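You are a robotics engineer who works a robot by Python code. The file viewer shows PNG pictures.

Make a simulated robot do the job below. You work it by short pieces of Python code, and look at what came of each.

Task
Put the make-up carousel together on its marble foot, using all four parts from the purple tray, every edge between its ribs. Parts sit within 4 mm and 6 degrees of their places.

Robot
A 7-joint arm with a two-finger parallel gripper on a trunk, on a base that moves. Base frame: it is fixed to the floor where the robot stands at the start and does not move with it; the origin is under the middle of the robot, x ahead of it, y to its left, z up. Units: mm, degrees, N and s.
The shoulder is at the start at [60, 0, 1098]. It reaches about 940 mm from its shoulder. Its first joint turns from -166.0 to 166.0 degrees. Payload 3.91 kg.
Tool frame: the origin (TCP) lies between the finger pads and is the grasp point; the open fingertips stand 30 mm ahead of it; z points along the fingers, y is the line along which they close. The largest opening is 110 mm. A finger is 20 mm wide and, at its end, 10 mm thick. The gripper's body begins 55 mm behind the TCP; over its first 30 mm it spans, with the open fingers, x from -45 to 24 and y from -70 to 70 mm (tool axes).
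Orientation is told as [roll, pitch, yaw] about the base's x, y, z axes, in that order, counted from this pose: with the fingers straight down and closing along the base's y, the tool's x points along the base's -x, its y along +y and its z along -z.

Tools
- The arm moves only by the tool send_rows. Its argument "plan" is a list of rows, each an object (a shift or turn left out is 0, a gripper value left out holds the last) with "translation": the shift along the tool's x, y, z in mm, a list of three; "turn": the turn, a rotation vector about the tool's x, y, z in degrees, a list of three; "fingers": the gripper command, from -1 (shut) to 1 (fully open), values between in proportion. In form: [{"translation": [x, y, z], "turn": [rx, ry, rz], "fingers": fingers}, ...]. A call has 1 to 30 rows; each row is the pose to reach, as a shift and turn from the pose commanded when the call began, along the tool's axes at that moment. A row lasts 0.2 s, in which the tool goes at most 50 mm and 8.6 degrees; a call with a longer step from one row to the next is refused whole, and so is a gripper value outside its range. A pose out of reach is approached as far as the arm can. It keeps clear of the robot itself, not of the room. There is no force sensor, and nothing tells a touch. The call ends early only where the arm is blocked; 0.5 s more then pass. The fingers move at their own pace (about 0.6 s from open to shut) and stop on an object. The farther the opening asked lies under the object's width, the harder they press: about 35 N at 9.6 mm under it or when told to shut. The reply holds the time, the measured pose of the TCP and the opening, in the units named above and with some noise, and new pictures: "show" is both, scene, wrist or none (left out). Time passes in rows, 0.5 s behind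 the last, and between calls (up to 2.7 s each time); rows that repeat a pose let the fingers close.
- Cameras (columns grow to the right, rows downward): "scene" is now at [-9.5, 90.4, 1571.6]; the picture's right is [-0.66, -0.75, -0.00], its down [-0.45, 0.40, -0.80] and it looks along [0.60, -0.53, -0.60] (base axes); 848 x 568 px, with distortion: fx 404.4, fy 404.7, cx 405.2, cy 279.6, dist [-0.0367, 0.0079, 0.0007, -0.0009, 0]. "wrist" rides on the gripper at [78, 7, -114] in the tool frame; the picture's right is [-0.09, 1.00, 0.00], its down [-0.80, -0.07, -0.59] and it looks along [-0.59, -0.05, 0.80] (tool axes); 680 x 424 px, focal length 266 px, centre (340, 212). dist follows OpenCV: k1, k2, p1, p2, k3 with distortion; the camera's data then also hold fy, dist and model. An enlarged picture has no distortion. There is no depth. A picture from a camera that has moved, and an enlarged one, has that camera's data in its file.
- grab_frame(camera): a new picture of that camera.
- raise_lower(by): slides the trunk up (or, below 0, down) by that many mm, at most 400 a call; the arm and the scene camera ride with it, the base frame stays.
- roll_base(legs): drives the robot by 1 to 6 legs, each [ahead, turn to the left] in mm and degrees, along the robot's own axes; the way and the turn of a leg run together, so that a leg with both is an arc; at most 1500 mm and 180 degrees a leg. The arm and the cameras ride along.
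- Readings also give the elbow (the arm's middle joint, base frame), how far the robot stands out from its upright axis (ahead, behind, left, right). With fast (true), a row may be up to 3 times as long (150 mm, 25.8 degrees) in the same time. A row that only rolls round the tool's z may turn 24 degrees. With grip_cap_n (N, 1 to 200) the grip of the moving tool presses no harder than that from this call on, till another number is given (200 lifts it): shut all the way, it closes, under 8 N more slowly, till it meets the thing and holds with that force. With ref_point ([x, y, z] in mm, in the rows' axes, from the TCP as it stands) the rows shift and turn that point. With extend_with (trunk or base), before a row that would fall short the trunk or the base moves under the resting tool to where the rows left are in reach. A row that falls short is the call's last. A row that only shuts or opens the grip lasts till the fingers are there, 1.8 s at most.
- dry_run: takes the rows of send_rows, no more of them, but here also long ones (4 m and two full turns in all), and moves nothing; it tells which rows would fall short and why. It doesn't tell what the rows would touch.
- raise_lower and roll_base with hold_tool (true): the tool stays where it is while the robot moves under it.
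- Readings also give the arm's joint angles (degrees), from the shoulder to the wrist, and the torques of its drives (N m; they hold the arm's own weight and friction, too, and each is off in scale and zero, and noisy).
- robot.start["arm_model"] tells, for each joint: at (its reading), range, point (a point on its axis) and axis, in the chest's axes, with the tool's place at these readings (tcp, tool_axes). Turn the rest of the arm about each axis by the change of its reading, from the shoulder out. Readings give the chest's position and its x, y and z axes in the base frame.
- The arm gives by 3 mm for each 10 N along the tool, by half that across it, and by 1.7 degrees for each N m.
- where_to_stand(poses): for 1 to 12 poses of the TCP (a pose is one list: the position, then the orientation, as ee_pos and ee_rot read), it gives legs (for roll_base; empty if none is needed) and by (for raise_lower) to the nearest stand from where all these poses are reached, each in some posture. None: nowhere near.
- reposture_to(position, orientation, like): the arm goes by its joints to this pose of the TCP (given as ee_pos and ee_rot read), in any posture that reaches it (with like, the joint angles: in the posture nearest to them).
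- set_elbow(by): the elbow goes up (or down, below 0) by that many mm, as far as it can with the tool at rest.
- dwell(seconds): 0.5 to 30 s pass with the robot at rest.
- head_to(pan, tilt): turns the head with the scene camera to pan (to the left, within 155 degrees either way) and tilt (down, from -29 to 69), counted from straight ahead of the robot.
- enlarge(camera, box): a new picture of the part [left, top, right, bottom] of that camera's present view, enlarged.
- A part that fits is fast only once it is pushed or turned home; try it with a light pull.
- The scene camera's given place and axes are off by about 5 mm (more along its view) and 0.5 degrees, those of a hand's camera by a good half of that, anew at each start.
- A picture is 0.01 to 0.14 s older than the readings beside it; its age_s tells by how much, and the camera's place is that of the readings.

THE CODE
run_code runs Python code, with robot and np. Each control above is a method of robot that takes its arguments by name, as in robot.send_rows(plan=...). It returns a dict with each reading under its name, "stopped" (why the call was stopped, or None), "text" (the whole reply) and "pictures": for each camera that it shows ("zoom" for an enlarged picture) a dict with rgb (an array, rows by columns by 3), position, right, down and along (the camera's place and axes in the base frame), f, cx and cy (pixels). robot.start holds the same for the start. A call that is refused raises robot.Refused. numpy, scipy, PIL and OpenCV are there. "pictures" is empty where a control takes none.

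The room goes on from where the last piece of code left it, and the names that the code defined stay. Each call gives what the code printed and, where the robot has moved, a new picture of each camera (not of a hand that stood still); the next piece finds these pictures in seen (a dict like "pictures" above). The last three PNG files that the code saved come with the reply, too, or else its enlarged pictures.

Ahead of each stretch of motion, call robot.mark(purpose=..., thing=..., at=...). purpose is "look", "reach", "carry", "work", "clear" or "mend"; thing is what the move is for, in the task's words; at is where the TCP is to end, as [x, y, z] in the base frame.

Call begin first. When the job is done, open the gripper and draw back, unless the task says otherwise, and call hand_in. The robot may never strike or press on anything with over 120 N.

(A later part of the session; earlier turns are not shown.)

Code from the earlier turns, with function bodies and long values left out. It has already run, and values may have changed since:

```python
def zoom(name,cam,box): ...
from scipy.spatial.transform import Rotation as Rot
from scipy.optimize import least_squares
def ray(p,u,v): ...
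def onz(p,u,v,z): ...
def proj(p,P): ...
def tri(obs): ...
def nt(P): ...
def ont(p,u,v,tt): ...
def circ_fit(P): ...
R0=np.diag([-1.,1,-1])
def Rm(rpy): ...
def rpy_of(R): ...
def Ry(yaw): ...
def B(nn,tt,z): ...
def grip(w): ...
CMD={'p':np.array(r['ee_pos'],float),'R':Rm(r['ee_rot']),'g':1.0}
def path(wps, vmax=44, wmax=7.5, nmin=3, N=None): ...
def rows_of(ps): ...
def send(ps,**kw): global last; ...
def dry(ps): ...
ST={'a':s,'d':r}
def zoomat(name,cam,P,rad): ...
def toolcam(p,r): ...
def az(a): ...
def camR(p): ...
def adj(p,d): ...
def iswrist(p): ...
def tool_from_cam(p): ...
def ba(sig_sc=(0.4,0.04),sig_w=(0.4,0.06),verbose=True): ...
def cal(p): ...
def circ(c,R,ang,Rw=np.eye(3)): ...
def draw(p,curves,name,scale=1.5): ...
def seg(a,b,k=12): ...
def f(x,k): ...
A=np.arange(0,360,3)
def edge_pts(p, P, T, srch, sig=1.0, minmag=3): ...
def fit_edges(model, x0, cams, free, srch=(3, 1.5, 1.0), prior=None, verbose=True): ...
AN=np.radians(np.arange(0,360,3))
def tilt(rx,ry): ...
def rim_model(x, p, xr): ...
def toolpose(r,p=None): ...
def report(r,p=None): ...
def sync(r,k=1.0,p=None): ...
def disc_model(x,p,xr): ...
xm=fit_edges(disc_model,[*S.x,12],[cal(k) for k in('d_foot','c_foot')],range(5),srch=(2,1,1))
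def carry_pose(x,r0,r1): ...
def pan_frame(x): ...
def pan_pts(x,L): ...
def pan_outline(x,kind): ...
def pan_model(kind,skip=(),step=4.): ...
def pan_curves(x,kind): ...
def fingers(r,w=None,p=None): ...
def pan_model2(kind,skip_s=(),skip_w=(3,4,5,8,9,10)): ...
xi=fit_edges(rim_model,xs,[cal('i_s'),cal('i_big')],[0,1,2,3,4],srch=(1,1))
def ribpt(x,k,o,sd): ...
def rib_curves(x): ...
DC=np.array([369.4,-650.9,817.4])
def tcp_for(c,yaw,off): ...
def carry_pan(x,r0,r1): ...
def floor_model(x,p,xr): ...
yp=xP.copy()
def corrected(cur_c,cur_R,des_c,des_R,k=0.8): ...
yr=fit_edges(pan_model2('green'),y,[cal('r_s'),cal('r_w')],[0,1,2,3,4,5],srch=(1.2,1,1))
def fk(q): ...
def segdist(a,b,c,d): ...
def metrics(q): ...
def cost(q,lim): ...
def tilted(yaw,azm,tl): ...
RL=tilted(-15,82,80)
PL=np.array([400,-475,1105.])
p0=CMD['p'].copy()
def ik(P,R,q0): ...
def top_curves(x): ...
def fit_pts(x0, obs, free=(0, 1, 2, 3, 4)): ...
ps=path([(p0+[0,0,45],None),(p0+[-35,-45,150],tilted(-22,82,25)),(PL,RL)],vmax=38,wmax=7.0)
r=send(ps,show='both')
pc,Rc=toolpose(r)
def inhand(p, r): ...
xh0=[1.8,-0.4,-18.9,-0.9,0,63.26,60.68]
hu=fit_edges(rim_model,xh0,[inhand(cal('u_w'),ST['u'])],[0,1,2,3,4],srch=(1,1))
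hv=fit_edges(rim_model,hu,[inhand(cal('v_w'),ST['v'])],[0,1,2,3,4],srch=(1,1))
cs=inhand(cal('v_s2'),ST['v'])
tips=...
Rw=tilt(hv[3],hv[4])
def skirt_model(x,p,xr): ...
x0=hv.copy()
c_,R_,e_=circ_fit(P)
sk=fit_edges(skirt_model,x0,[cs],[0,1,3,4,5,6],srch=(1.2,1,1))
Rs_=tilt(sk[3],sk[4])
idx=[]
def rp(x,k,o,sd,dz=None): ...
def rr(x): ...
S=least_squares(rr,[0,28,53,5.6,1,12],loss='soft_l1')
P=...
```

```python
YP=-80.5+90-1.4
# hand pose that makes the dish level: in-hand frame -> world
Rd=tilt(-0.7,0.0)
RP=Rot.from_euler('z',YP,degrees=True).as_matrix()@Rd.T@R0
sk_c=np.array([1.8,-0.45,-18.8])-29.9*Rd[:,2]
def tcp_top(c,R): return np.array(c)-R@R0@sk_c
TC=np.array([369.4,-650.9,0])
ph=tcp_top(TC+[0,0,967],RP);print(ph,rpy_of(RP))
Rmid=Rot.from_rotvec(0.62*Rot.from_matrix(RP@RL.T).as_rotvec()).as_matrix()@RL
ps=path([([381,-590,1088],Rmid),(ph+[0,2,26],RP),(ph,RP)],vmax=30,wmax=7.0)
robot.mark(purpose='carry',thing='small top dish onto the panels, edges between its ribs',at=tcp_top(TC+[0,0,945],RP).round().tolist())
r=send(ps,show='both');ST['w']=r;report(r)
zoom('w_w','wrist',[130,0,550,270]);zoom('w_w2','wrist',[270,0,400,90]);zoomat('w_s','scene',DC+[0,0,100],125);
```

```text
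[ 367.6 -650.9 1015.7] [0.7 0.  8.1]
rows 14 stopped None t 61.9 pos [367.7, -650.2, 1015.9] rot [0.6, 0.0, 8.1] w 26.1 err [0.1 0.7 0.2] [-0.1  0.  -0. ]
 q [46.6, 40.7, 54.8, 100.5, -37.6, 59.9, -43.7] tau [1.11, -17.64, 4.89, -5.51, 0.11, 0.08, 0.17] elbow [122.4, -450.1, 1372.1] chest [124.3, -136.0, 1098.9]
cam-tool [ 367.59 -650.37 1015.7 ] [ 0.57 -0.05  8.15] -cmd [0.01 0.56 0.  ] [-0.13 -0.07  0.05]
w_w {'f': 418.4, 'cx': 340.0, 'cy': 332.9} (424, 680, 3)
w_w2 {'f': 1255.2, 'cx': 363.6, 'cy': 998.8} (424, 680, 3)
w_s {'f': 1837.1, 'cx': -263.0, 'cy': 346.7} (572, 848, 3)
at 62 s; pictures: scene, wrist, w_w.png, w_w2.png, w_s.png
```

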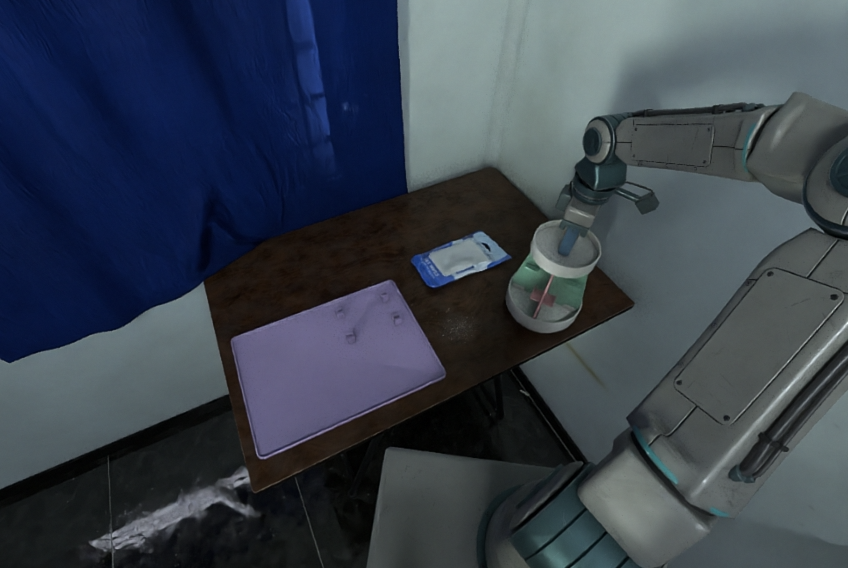

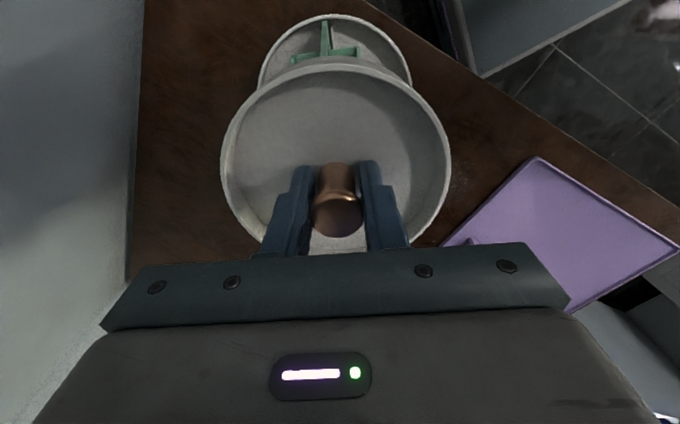

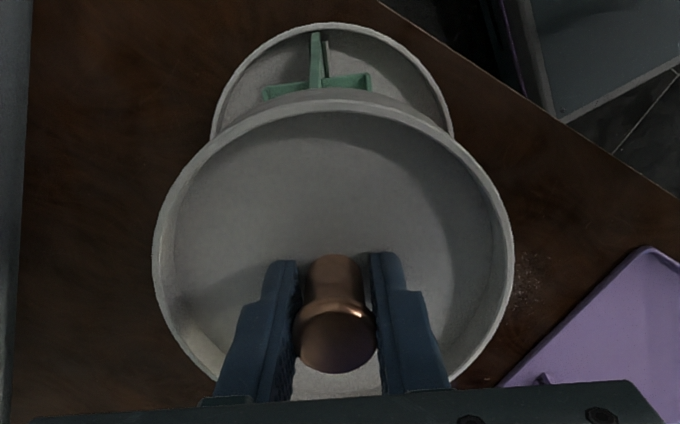

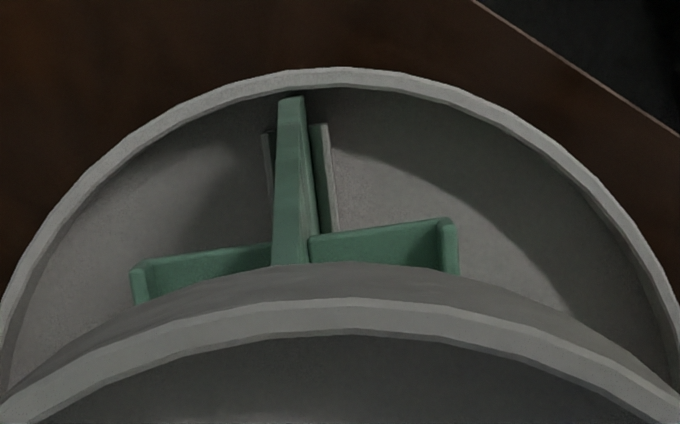

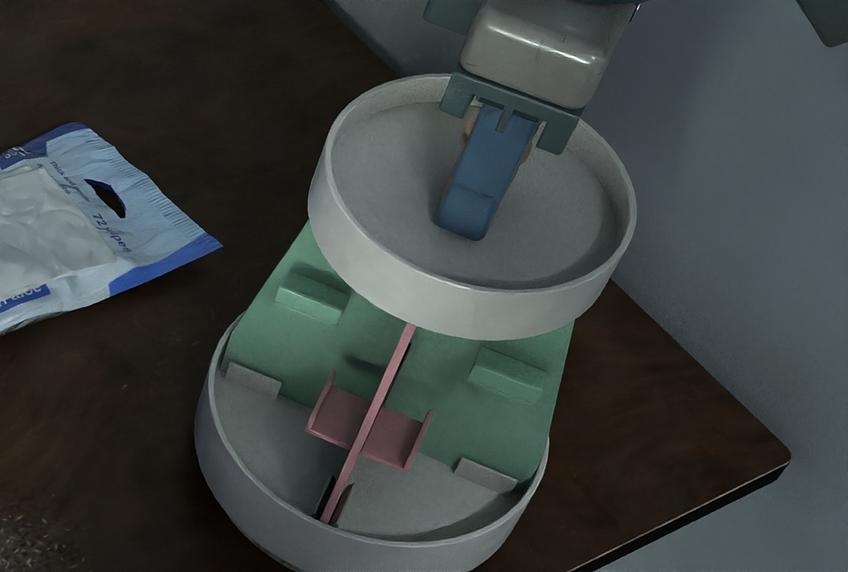

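```python
hw=fit_edges(rim_model,hv,[inhand(cal('w_w'),ST['w'])],[0,1,2,3,4],srch=(1,1))
x0=[369.4,-650.4,997,0,0,63.26,60.68]
tw=fit_edges(rim_model,x0,[cal('w_w')],[0,1,2,3,4],srch=(1,1))
ts=fit_edges(rim_model,tw,[cal('w_s')],[0,1],srch=(1.5,1,1))
def rim_part(x,p,xr):
    P,T=rim_model(x,p,xr);k=((P-xr[:3])@az(188))>25;return P[k],T[k]
xd=fit_edges(rim_part,xi,[cal('w_w2')],[0,1],srch=(2,1,1));xds=fit_edges(rim_model,xi,[cal('w_s')],[0,1],srch=(1,1))
with np.printoptions(precision=2):
    for nm,c in(('top w',tw),('top s',ts),('big w',xd),('big s',xds)): print(nm,((c[:3]-DC)@az(-80.2)).round(2),((c[:3]-DC)@az(9.8)).round(2))
    for nm,q,z in(('w_w2',(292,97),817),('w_w2',(290,264),935),('w_s',(410,325),957),('w_s',(326,521),835)):
        P=onz(cal(nm),*q,z);print(nm,((P-DC)@az(-80.2)).round(2),((P-DC)@az(9.8)).round(2))
yg2=yr.copy();yg2[:6]=[369.4,-651.1,817,-170.3,0,0]
draw(cal('w_w2'),pan_curves(yg2,'green')+top_curves(tw),'o_ww',2)
```

```text
[  1.85  -0.34 -18.73  -1.03   0.05  63.26  60.68] n [89] med 0.07
[ 369.44 -650.26  997.01   -0.46   -0.03   63.26   60.68] n [90] med 0.08
[ 369.01 -647.94  997.01   -0.46   -0.03   63.26   60.68] n [106] med 0.19
Traceback (most recent call last):
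  File "code52", line 8, in <module>
    xd=fit_edges(rim_part,xi,[cal('w_w2')],[0,1],srch=(2,1,1));xds=fit_edges(rim_model,xi,[cal('w_s')],[0,1],srch=(1,1))
  File "code20", line 29, in fit_edges
    S=least_squares(res,x[free],loss='cauchy',f_scale=.25*sw if sw>1 else .25);x[free]=S.x
  File "code20", line 26, in res
    o=[((proj(p,model(z,p,xr)[0][i])-uv)*nn).sum(1)/k for p,i,uv,nn,k in E]
                ~~~~~~~~~~~~~~~~^^^
IndexError: index 5 is out of bounds for axis 0 with size 0
at 62 s; pictures: none, as the robot has not moved
```

```python
def rim_part(x,p,xr):
    P,T=rim_model(x,p,xr);k=np.cos(AN-np.radians(188))>0.3;return P[k],T[k]
xd=fit_edges(rim_part,xi,[cal('w_w2')],[0,1],srch=(2,1,1));xds=fit_edges(rim_model,xi,[cal('w_s')],[0,1],srch=(1,1))
ob=[('w_s',420,74,63.26,0),('w_s',637,215,63.26,0),('w_s',490,339,63.26,29.9),('w_s',308,207,63.26,29.9),('w_s',505,287,60.68,0),('w_s',360,95,63.26,0)]
ts=fit_pts(tw,ob,(0,1));ts=fit_edges(rim_model,ts,[cal('w_s')],[0,1],srch=(1,1));ts2=fit_edges(rim_model,ts,[cal('w_s')],[0,1,2,3,4],srch=(1,1))
with np.printoptions(precision=2):
    for nm,c in(('top w',tw),('top s',ts),('top s2',ts2),('big w',xd),('big s',xds)): print(nm,((c[:3]-DC)@az(-80.2)).round(2),((c[:3]-DC)@az(9.8)).round(2))
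    for nm,q,z in(('w_w2',(292,97),817),('w_w2',(290,264),935),('w_s',(410,325),957),('w_s',(326,521),835)):
        P=onz(cal(nm),*q,z);print(nm,((P-DC)@az(-80.2)).round(2),((P-DC)@az(9.8)).round(2))
yg2=yr.copy();yg2[:6]=[369.4,-651.1,817,-170.3,0,0]
draw(cal('w_w2'),pan_curves(yg2,'green')+top_curves(tw),'o_ww',2);draw(cal('w_s'),top_curves(tw)+pan_curves(yp,'pink'),'o_ws')
```

```text
[ 370.23 -651.23  835.43    0.13   -0.01   80.74   78.04] n [37] med 0.07
[ 369.5  -650.66  835.43    0.13   -0.01   80.74   78.04] n [76] med 0.11
[ 368.8 -649.9  997.    -0.5   -0.    63.3   60.7] [-0.7 -0.5 -0.4  0.  -0.4 -0.4]
[ 368.97 -648.43  997.01   -0.46   -0.03   63.26   60.68] n [89] med 0.21
[ 369.17 -649.3   995.74   -0.82   -0.11   63.26   60.68] n [106] med 0.16
top w -0.62 0.15
top s -2.51 -0.0
top s2 -1.62 0.04
big w 0.46 0.76
big s -0.22 0.14
w_w2 0.7 -75.61
w_w2 -0.61 -59.43
w_s -56.19 0.37
w_s -76.18 -1.03
at 62 s; pictures: o_ww.png, o_ws.png
```

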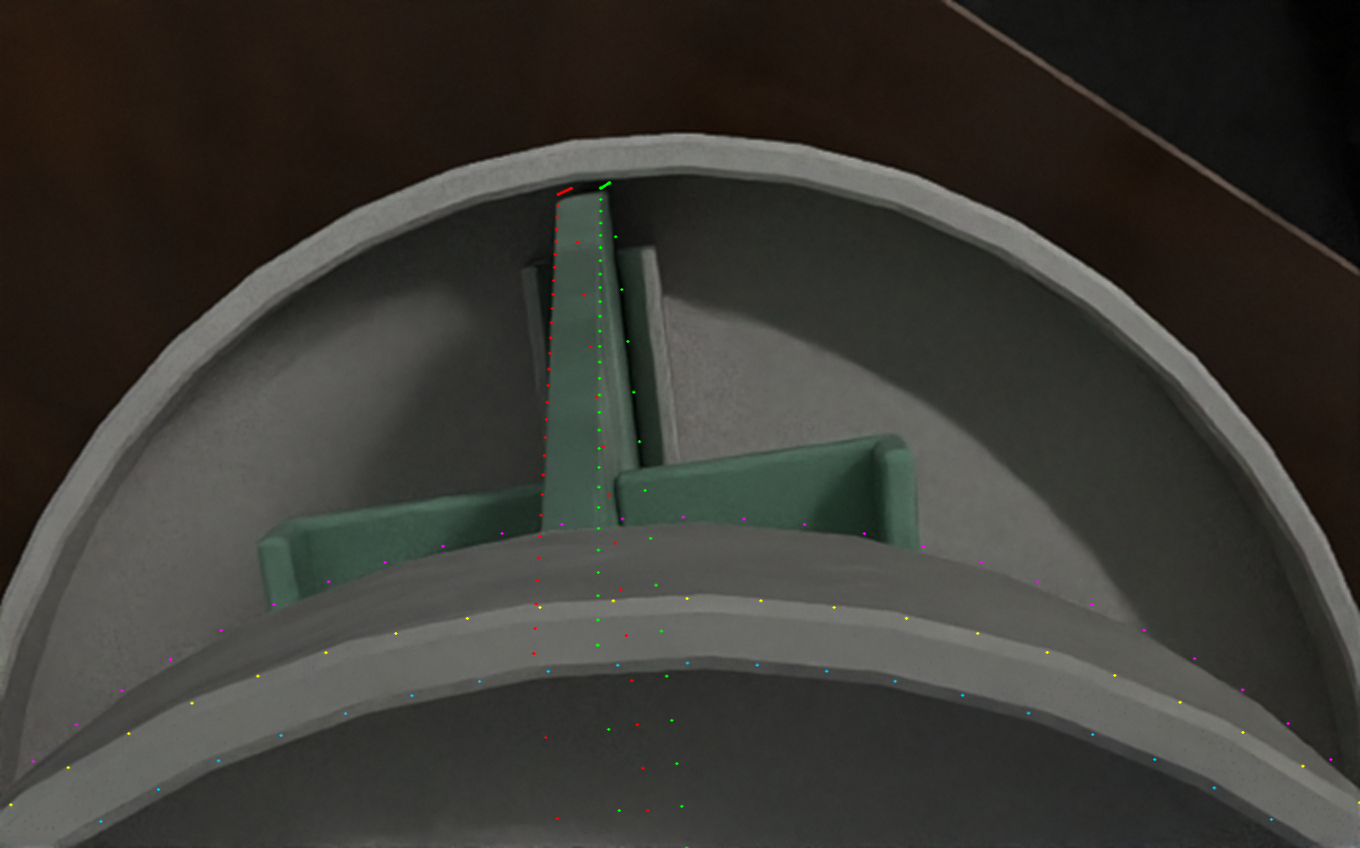

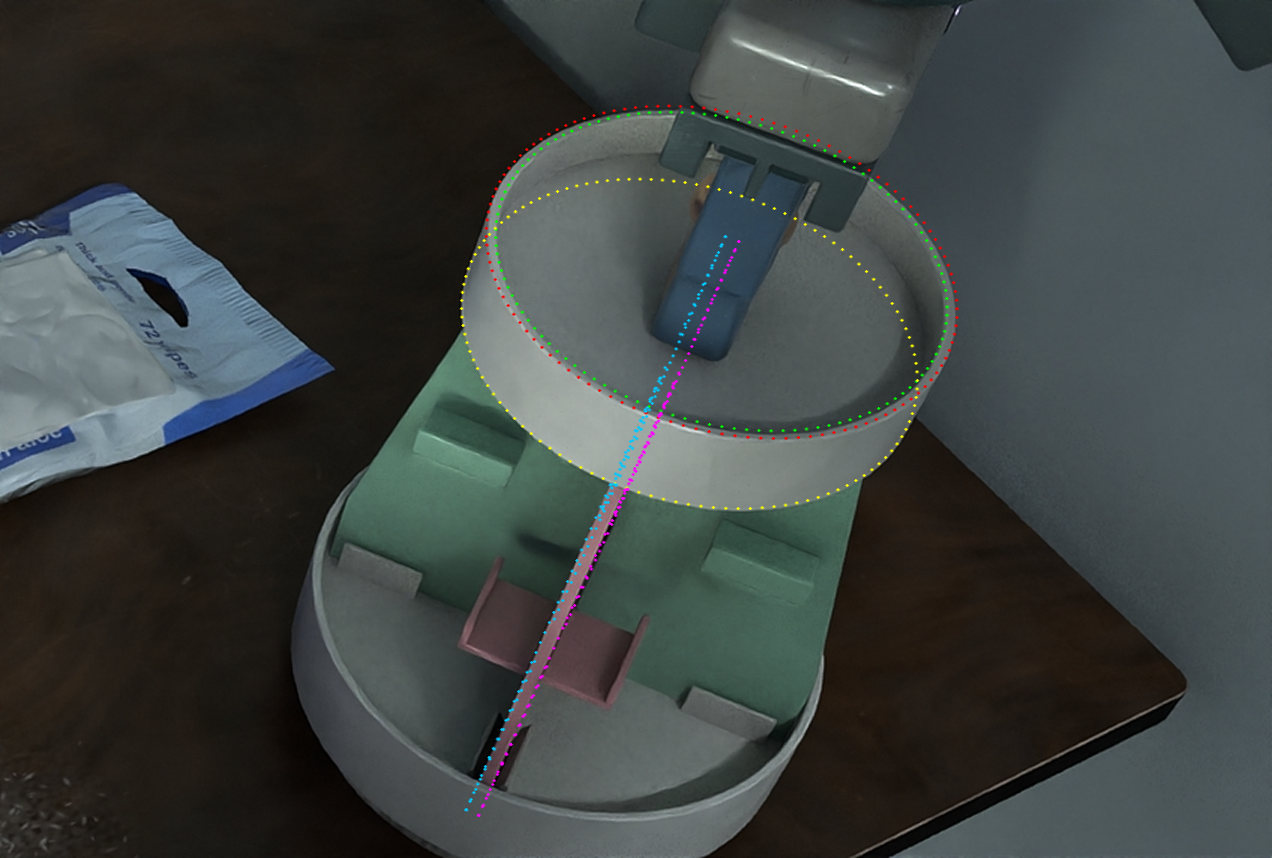

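```python
cur=np.array([369.3,-650.1,966.6])
p2,R2=corrected(cur,tilt(-0.55,0),np.array([369.7,-650.9,944.2]),np.eye(3),k=0.9)
ps=path([(np.r_[p2[:2],CMD['p'][2]-5],R2),(p2,R2)],vmax=4.5)
r=send(ps,show='both');ST['x']=r;report(r)
zoom('x_w','wrist',[130,0,550,270]);zoomat('x_s','scene',DC+[0,0,90],120);
hx=fit_edges(rim_model,hw,[inhand(cal('x_w'),ST['x'])],[0,1,2,3,4],srch=(1,1))
tx=fit_edges(rim_model,carry_pose(tw,ST['w'],ST['x']),[cal('x_w')],[0,1,2,3,4],srch=(1,1))
txs=fit_edges(rim_model,tx,[cal('x_s')],[0,1,2,3,4],srch=(1.5,1,1));xds=fit_edges(rim_model,xi,[cal('x_s')],[0,1,2,3,4],srch=(1,1))
draw(cal('x_s'),top_curves(txs)+pan_curves(yp,'pink'),'o_xs')
```

```text
rows 7 stopped None t 63.7 pos [366.1, -651.3, 995.3] rot [0.9, 0.0, 8.0] w 26.1 err [-1.9  0.9  2. ] [-0.3  0.1 -0.1]
 q [45.4, 42.4, 53.0, 100.9, -39.0, 58.2, -42.9] tau [0.68, -16.13, 4.48, -4.79, 0.38, -0.04, 0.07] elbow [123.9, -460.2, 1363.8] chest [124.2, -135.9, 1098.9]
cam-tool [ 366.1  -651.55  993.96] [0.87 0.11 8.05] -cmd [-1.89  0.61  0.66] [-0.34  0.13 -0.05]
x_w {'f': 418.4, 'cx': 340.0, 'cy': 332.9} (424, 680, 3)
x_s {'f': 1932.7, 'cx': -291.0, 'cy': 335.4} (572, 848, 3)
[  1.81  -0.34 -18.68  -1.02   0.15  63.26  60.68] n [90] med 0.07
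[ 367.86 -651.37  975.26   -0.14    0.19   63.26   60.68] n [91] med 0.08
[ 368.19 -651.65  975.49    0.3    -0.02   63.26   60.68] n [86] med 0.06
[ 369.39 -650.53  836.02    0.04    0.09   80.74   78.04] n [79] med 0.06
at 64 s; pictures: scene, wrist, x_w.png, x_s.png, o_xs.png
```

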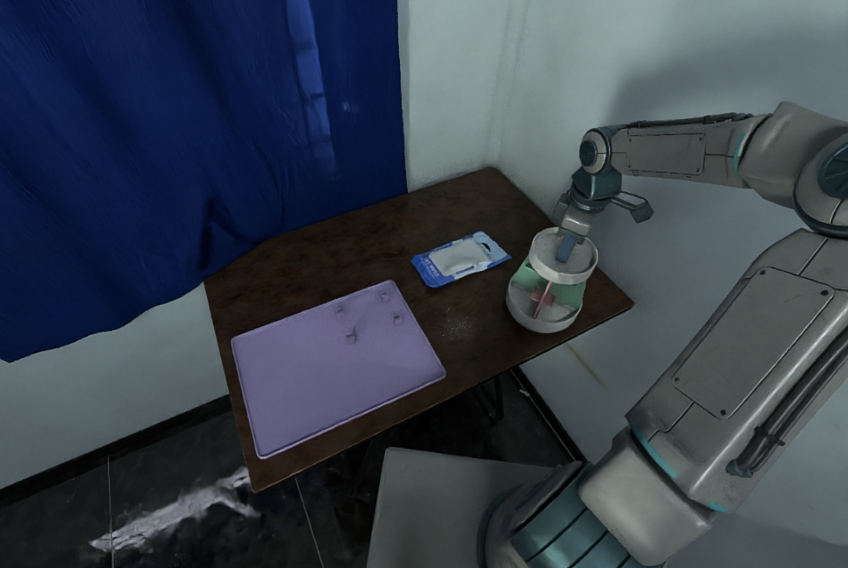

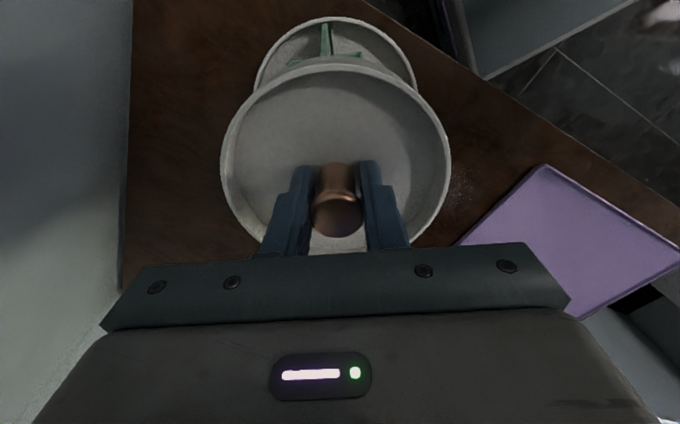

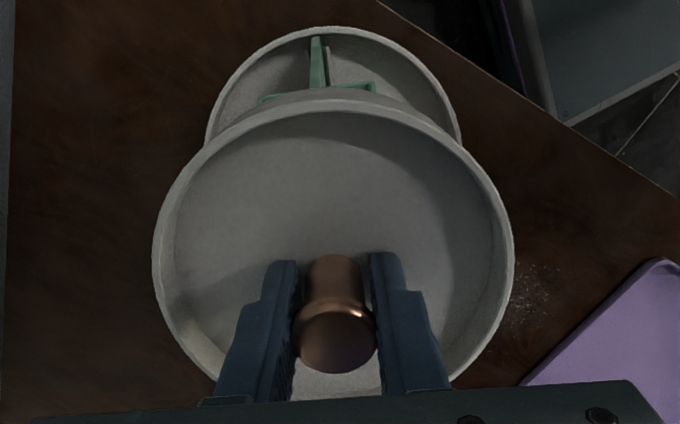

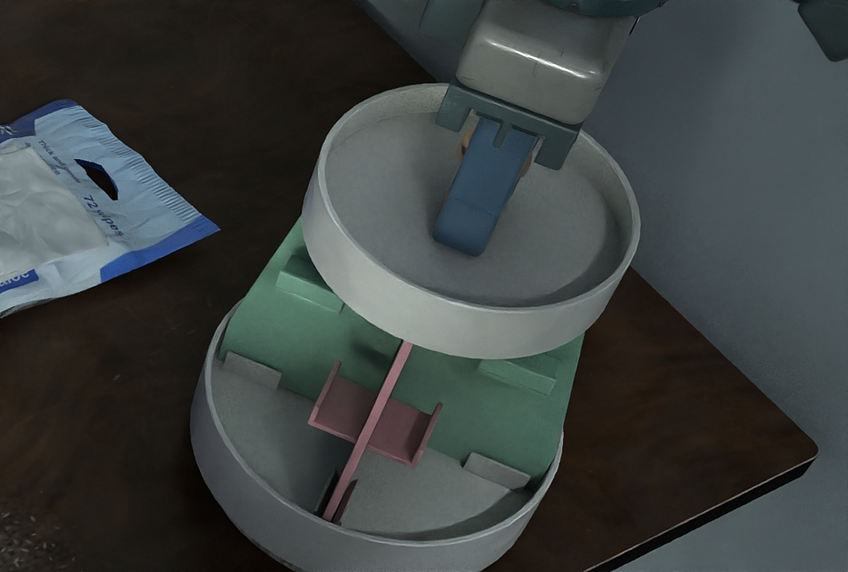

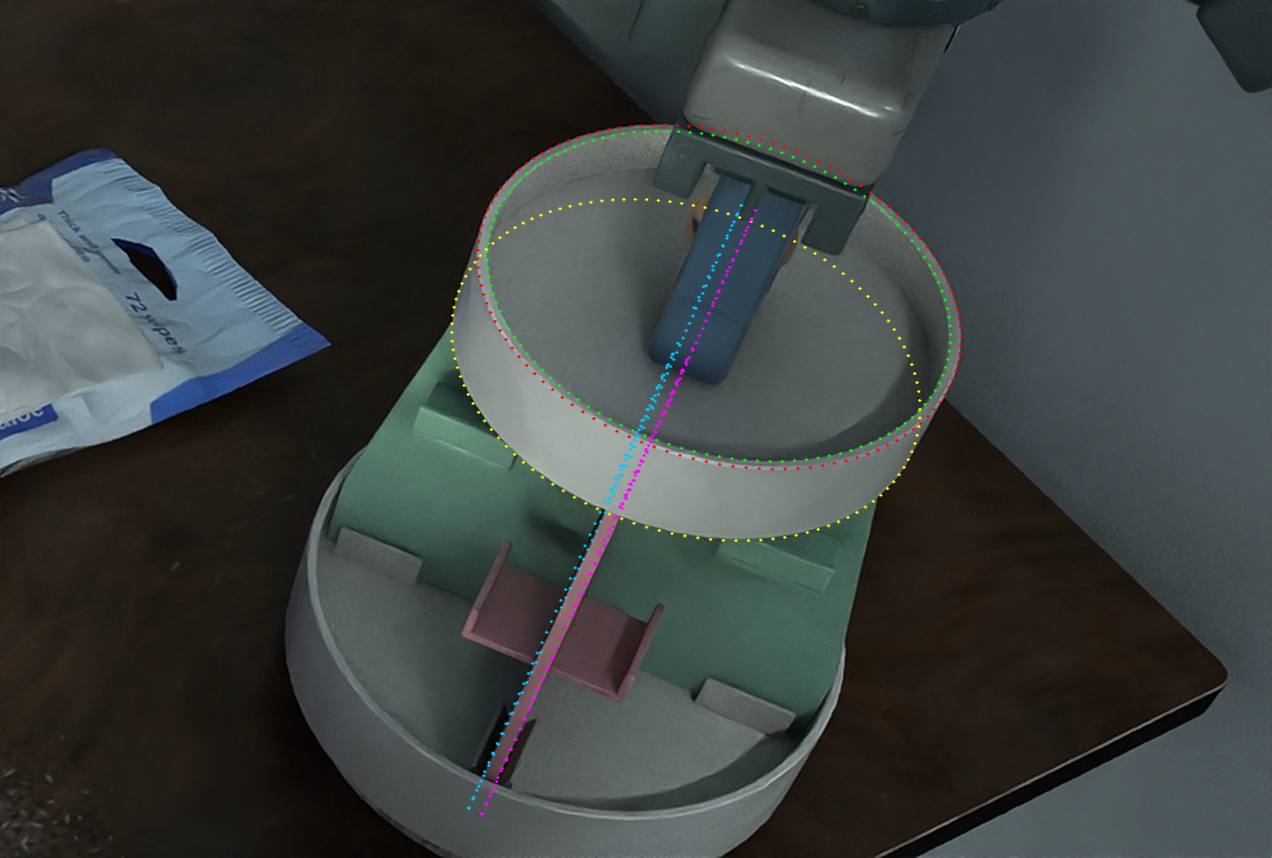

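```python
p0=CMD['p'].copy();pe=np.array([285,-560,1110.])
robot.mark(purpose='clear',thing='small top dish',at=pe.tolist())
ps=[(p0,CMD['R'],grip(48))]
g0=CMD['g'];CMD['g']=grip(48)
ps+=path([(p0+[0,0,58],None,grip(54)),(pe,Ry(0),1.0)],vmax=32);CMD['g']=g0
r=send(ps,show='both');ST['y']=r
zoomat('y_s','scene',DC+[0,0,90],120);zoomat('y_w','wrist',DC+[0,0,100],125)
ty=fit_edges(rim_model,txs,[cal('y_s')],[0,1,2,3,4],srch=(1.5,1,1));xds=fit_edges(rim_model,xi,[cal('y_s')],[0,1,2,3,4],srch=(1,1))
tyw=fit_edges(rim_model,ty,[cal('y_w')],[0,1,2,3,4],srch=(1.5,1,1))
draw(cal('y_w'),top_curves(ty)+[circ(xds[:3],80.7,A),circ(xm[:3]-[0,0,xm[4]],xm[3],A)],'o_yw',2)
```

```text
rows 11 stopped None t 66.6 pos [283.9, -560.1, 1109.1] rot [-0.1, -0.2, 0.0] w 108.0 err [-1.1 -0.1 -0.9] [-0.1 -0.2 -0. ]
 q [76.6, 16.2, 72.4, 116.5, -17.9, 59.5, -53.2] tau [0.58, -6.98, 1.45, -7.3, -0.06, 0.08, 0.23] elbow [104.1, -297.0, 1460.2] chest [124.4, -136.0, 1098.9]
y_s {'f': 1922.3, 'cx': -289.4, 'cy': 335.1} (572, 848, 3)
y_w {'f': 586.3, 'cx': 479.7, 'cy': 291.2} (424, 680, 3)
[ 368.86 -652.36  974.56    0.09   -0.06   63.26   60.68] n [96] med 0.05
[ 369.46 -650.79  835.66   -0.09    0.11   80.74   78.04] n [76] med 0.07
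[ 368.75 -653.38  973.04    0.17   -0.82   63.26   60.68] n [75] med 0.23
at 67 s; pictures: scene, wrist, y_s.png, y_w.png, o_yw.png
```

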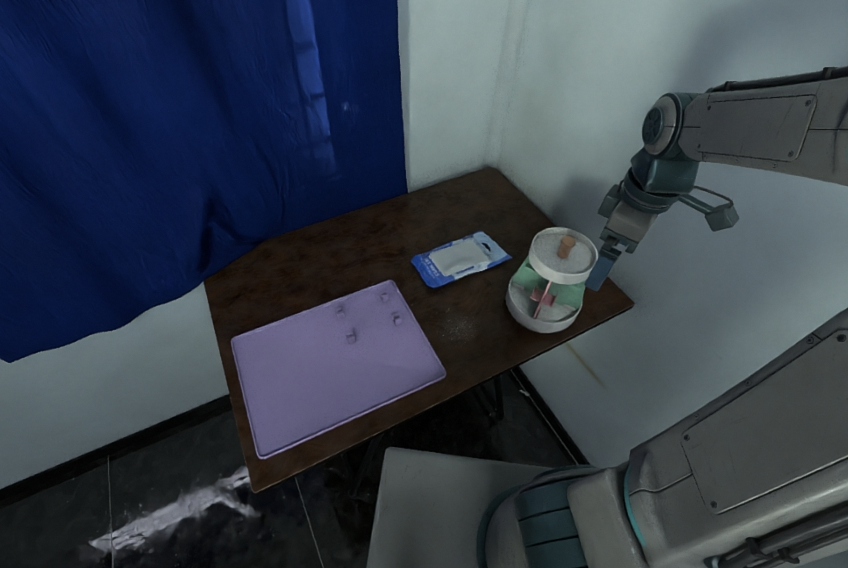

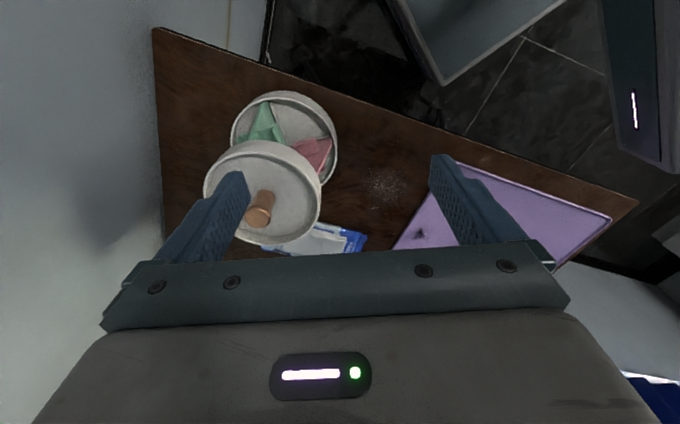

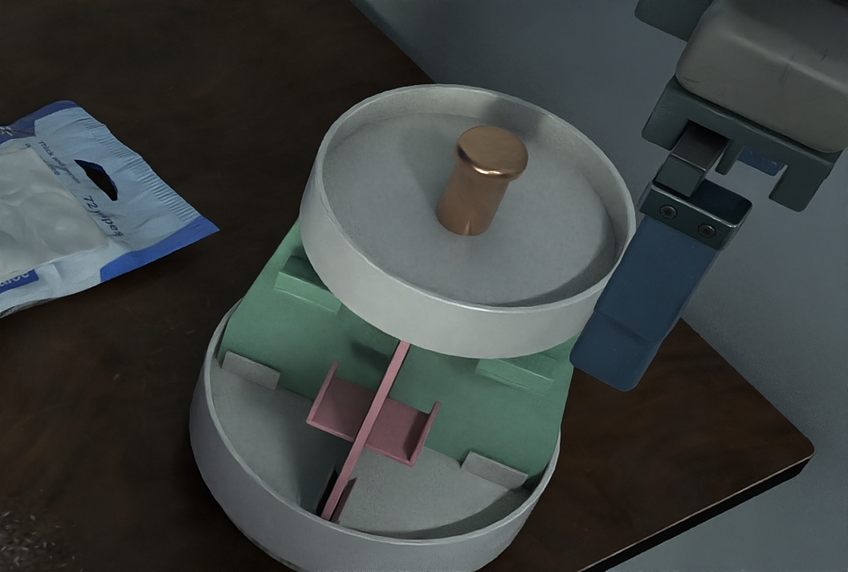

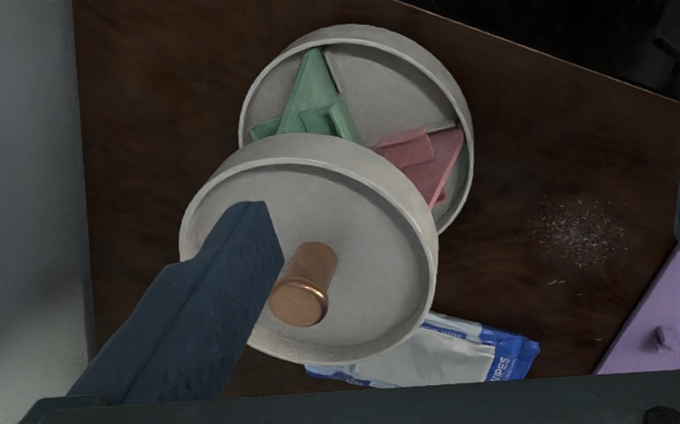

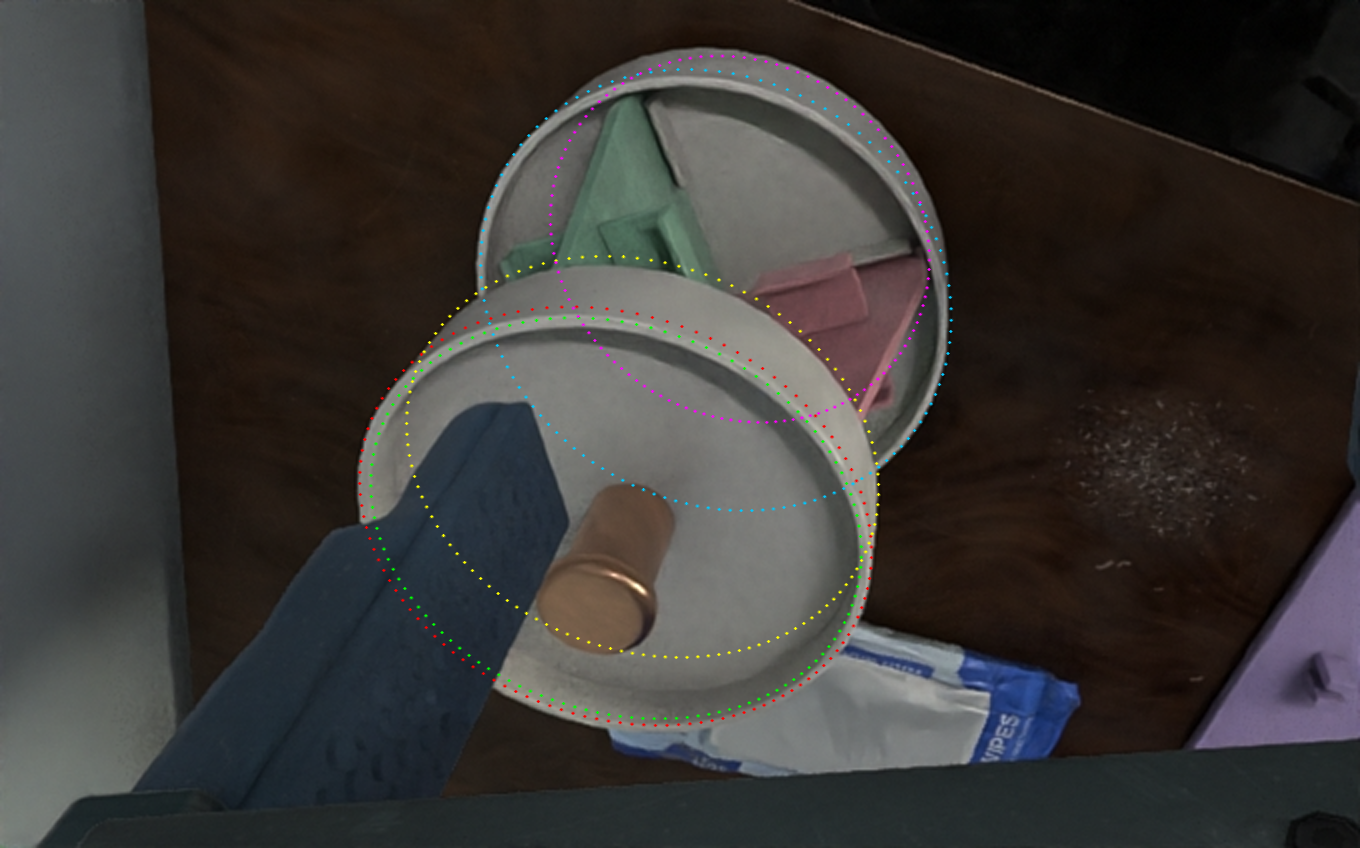

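Request:
hand_in()

```text
Handed in.
```

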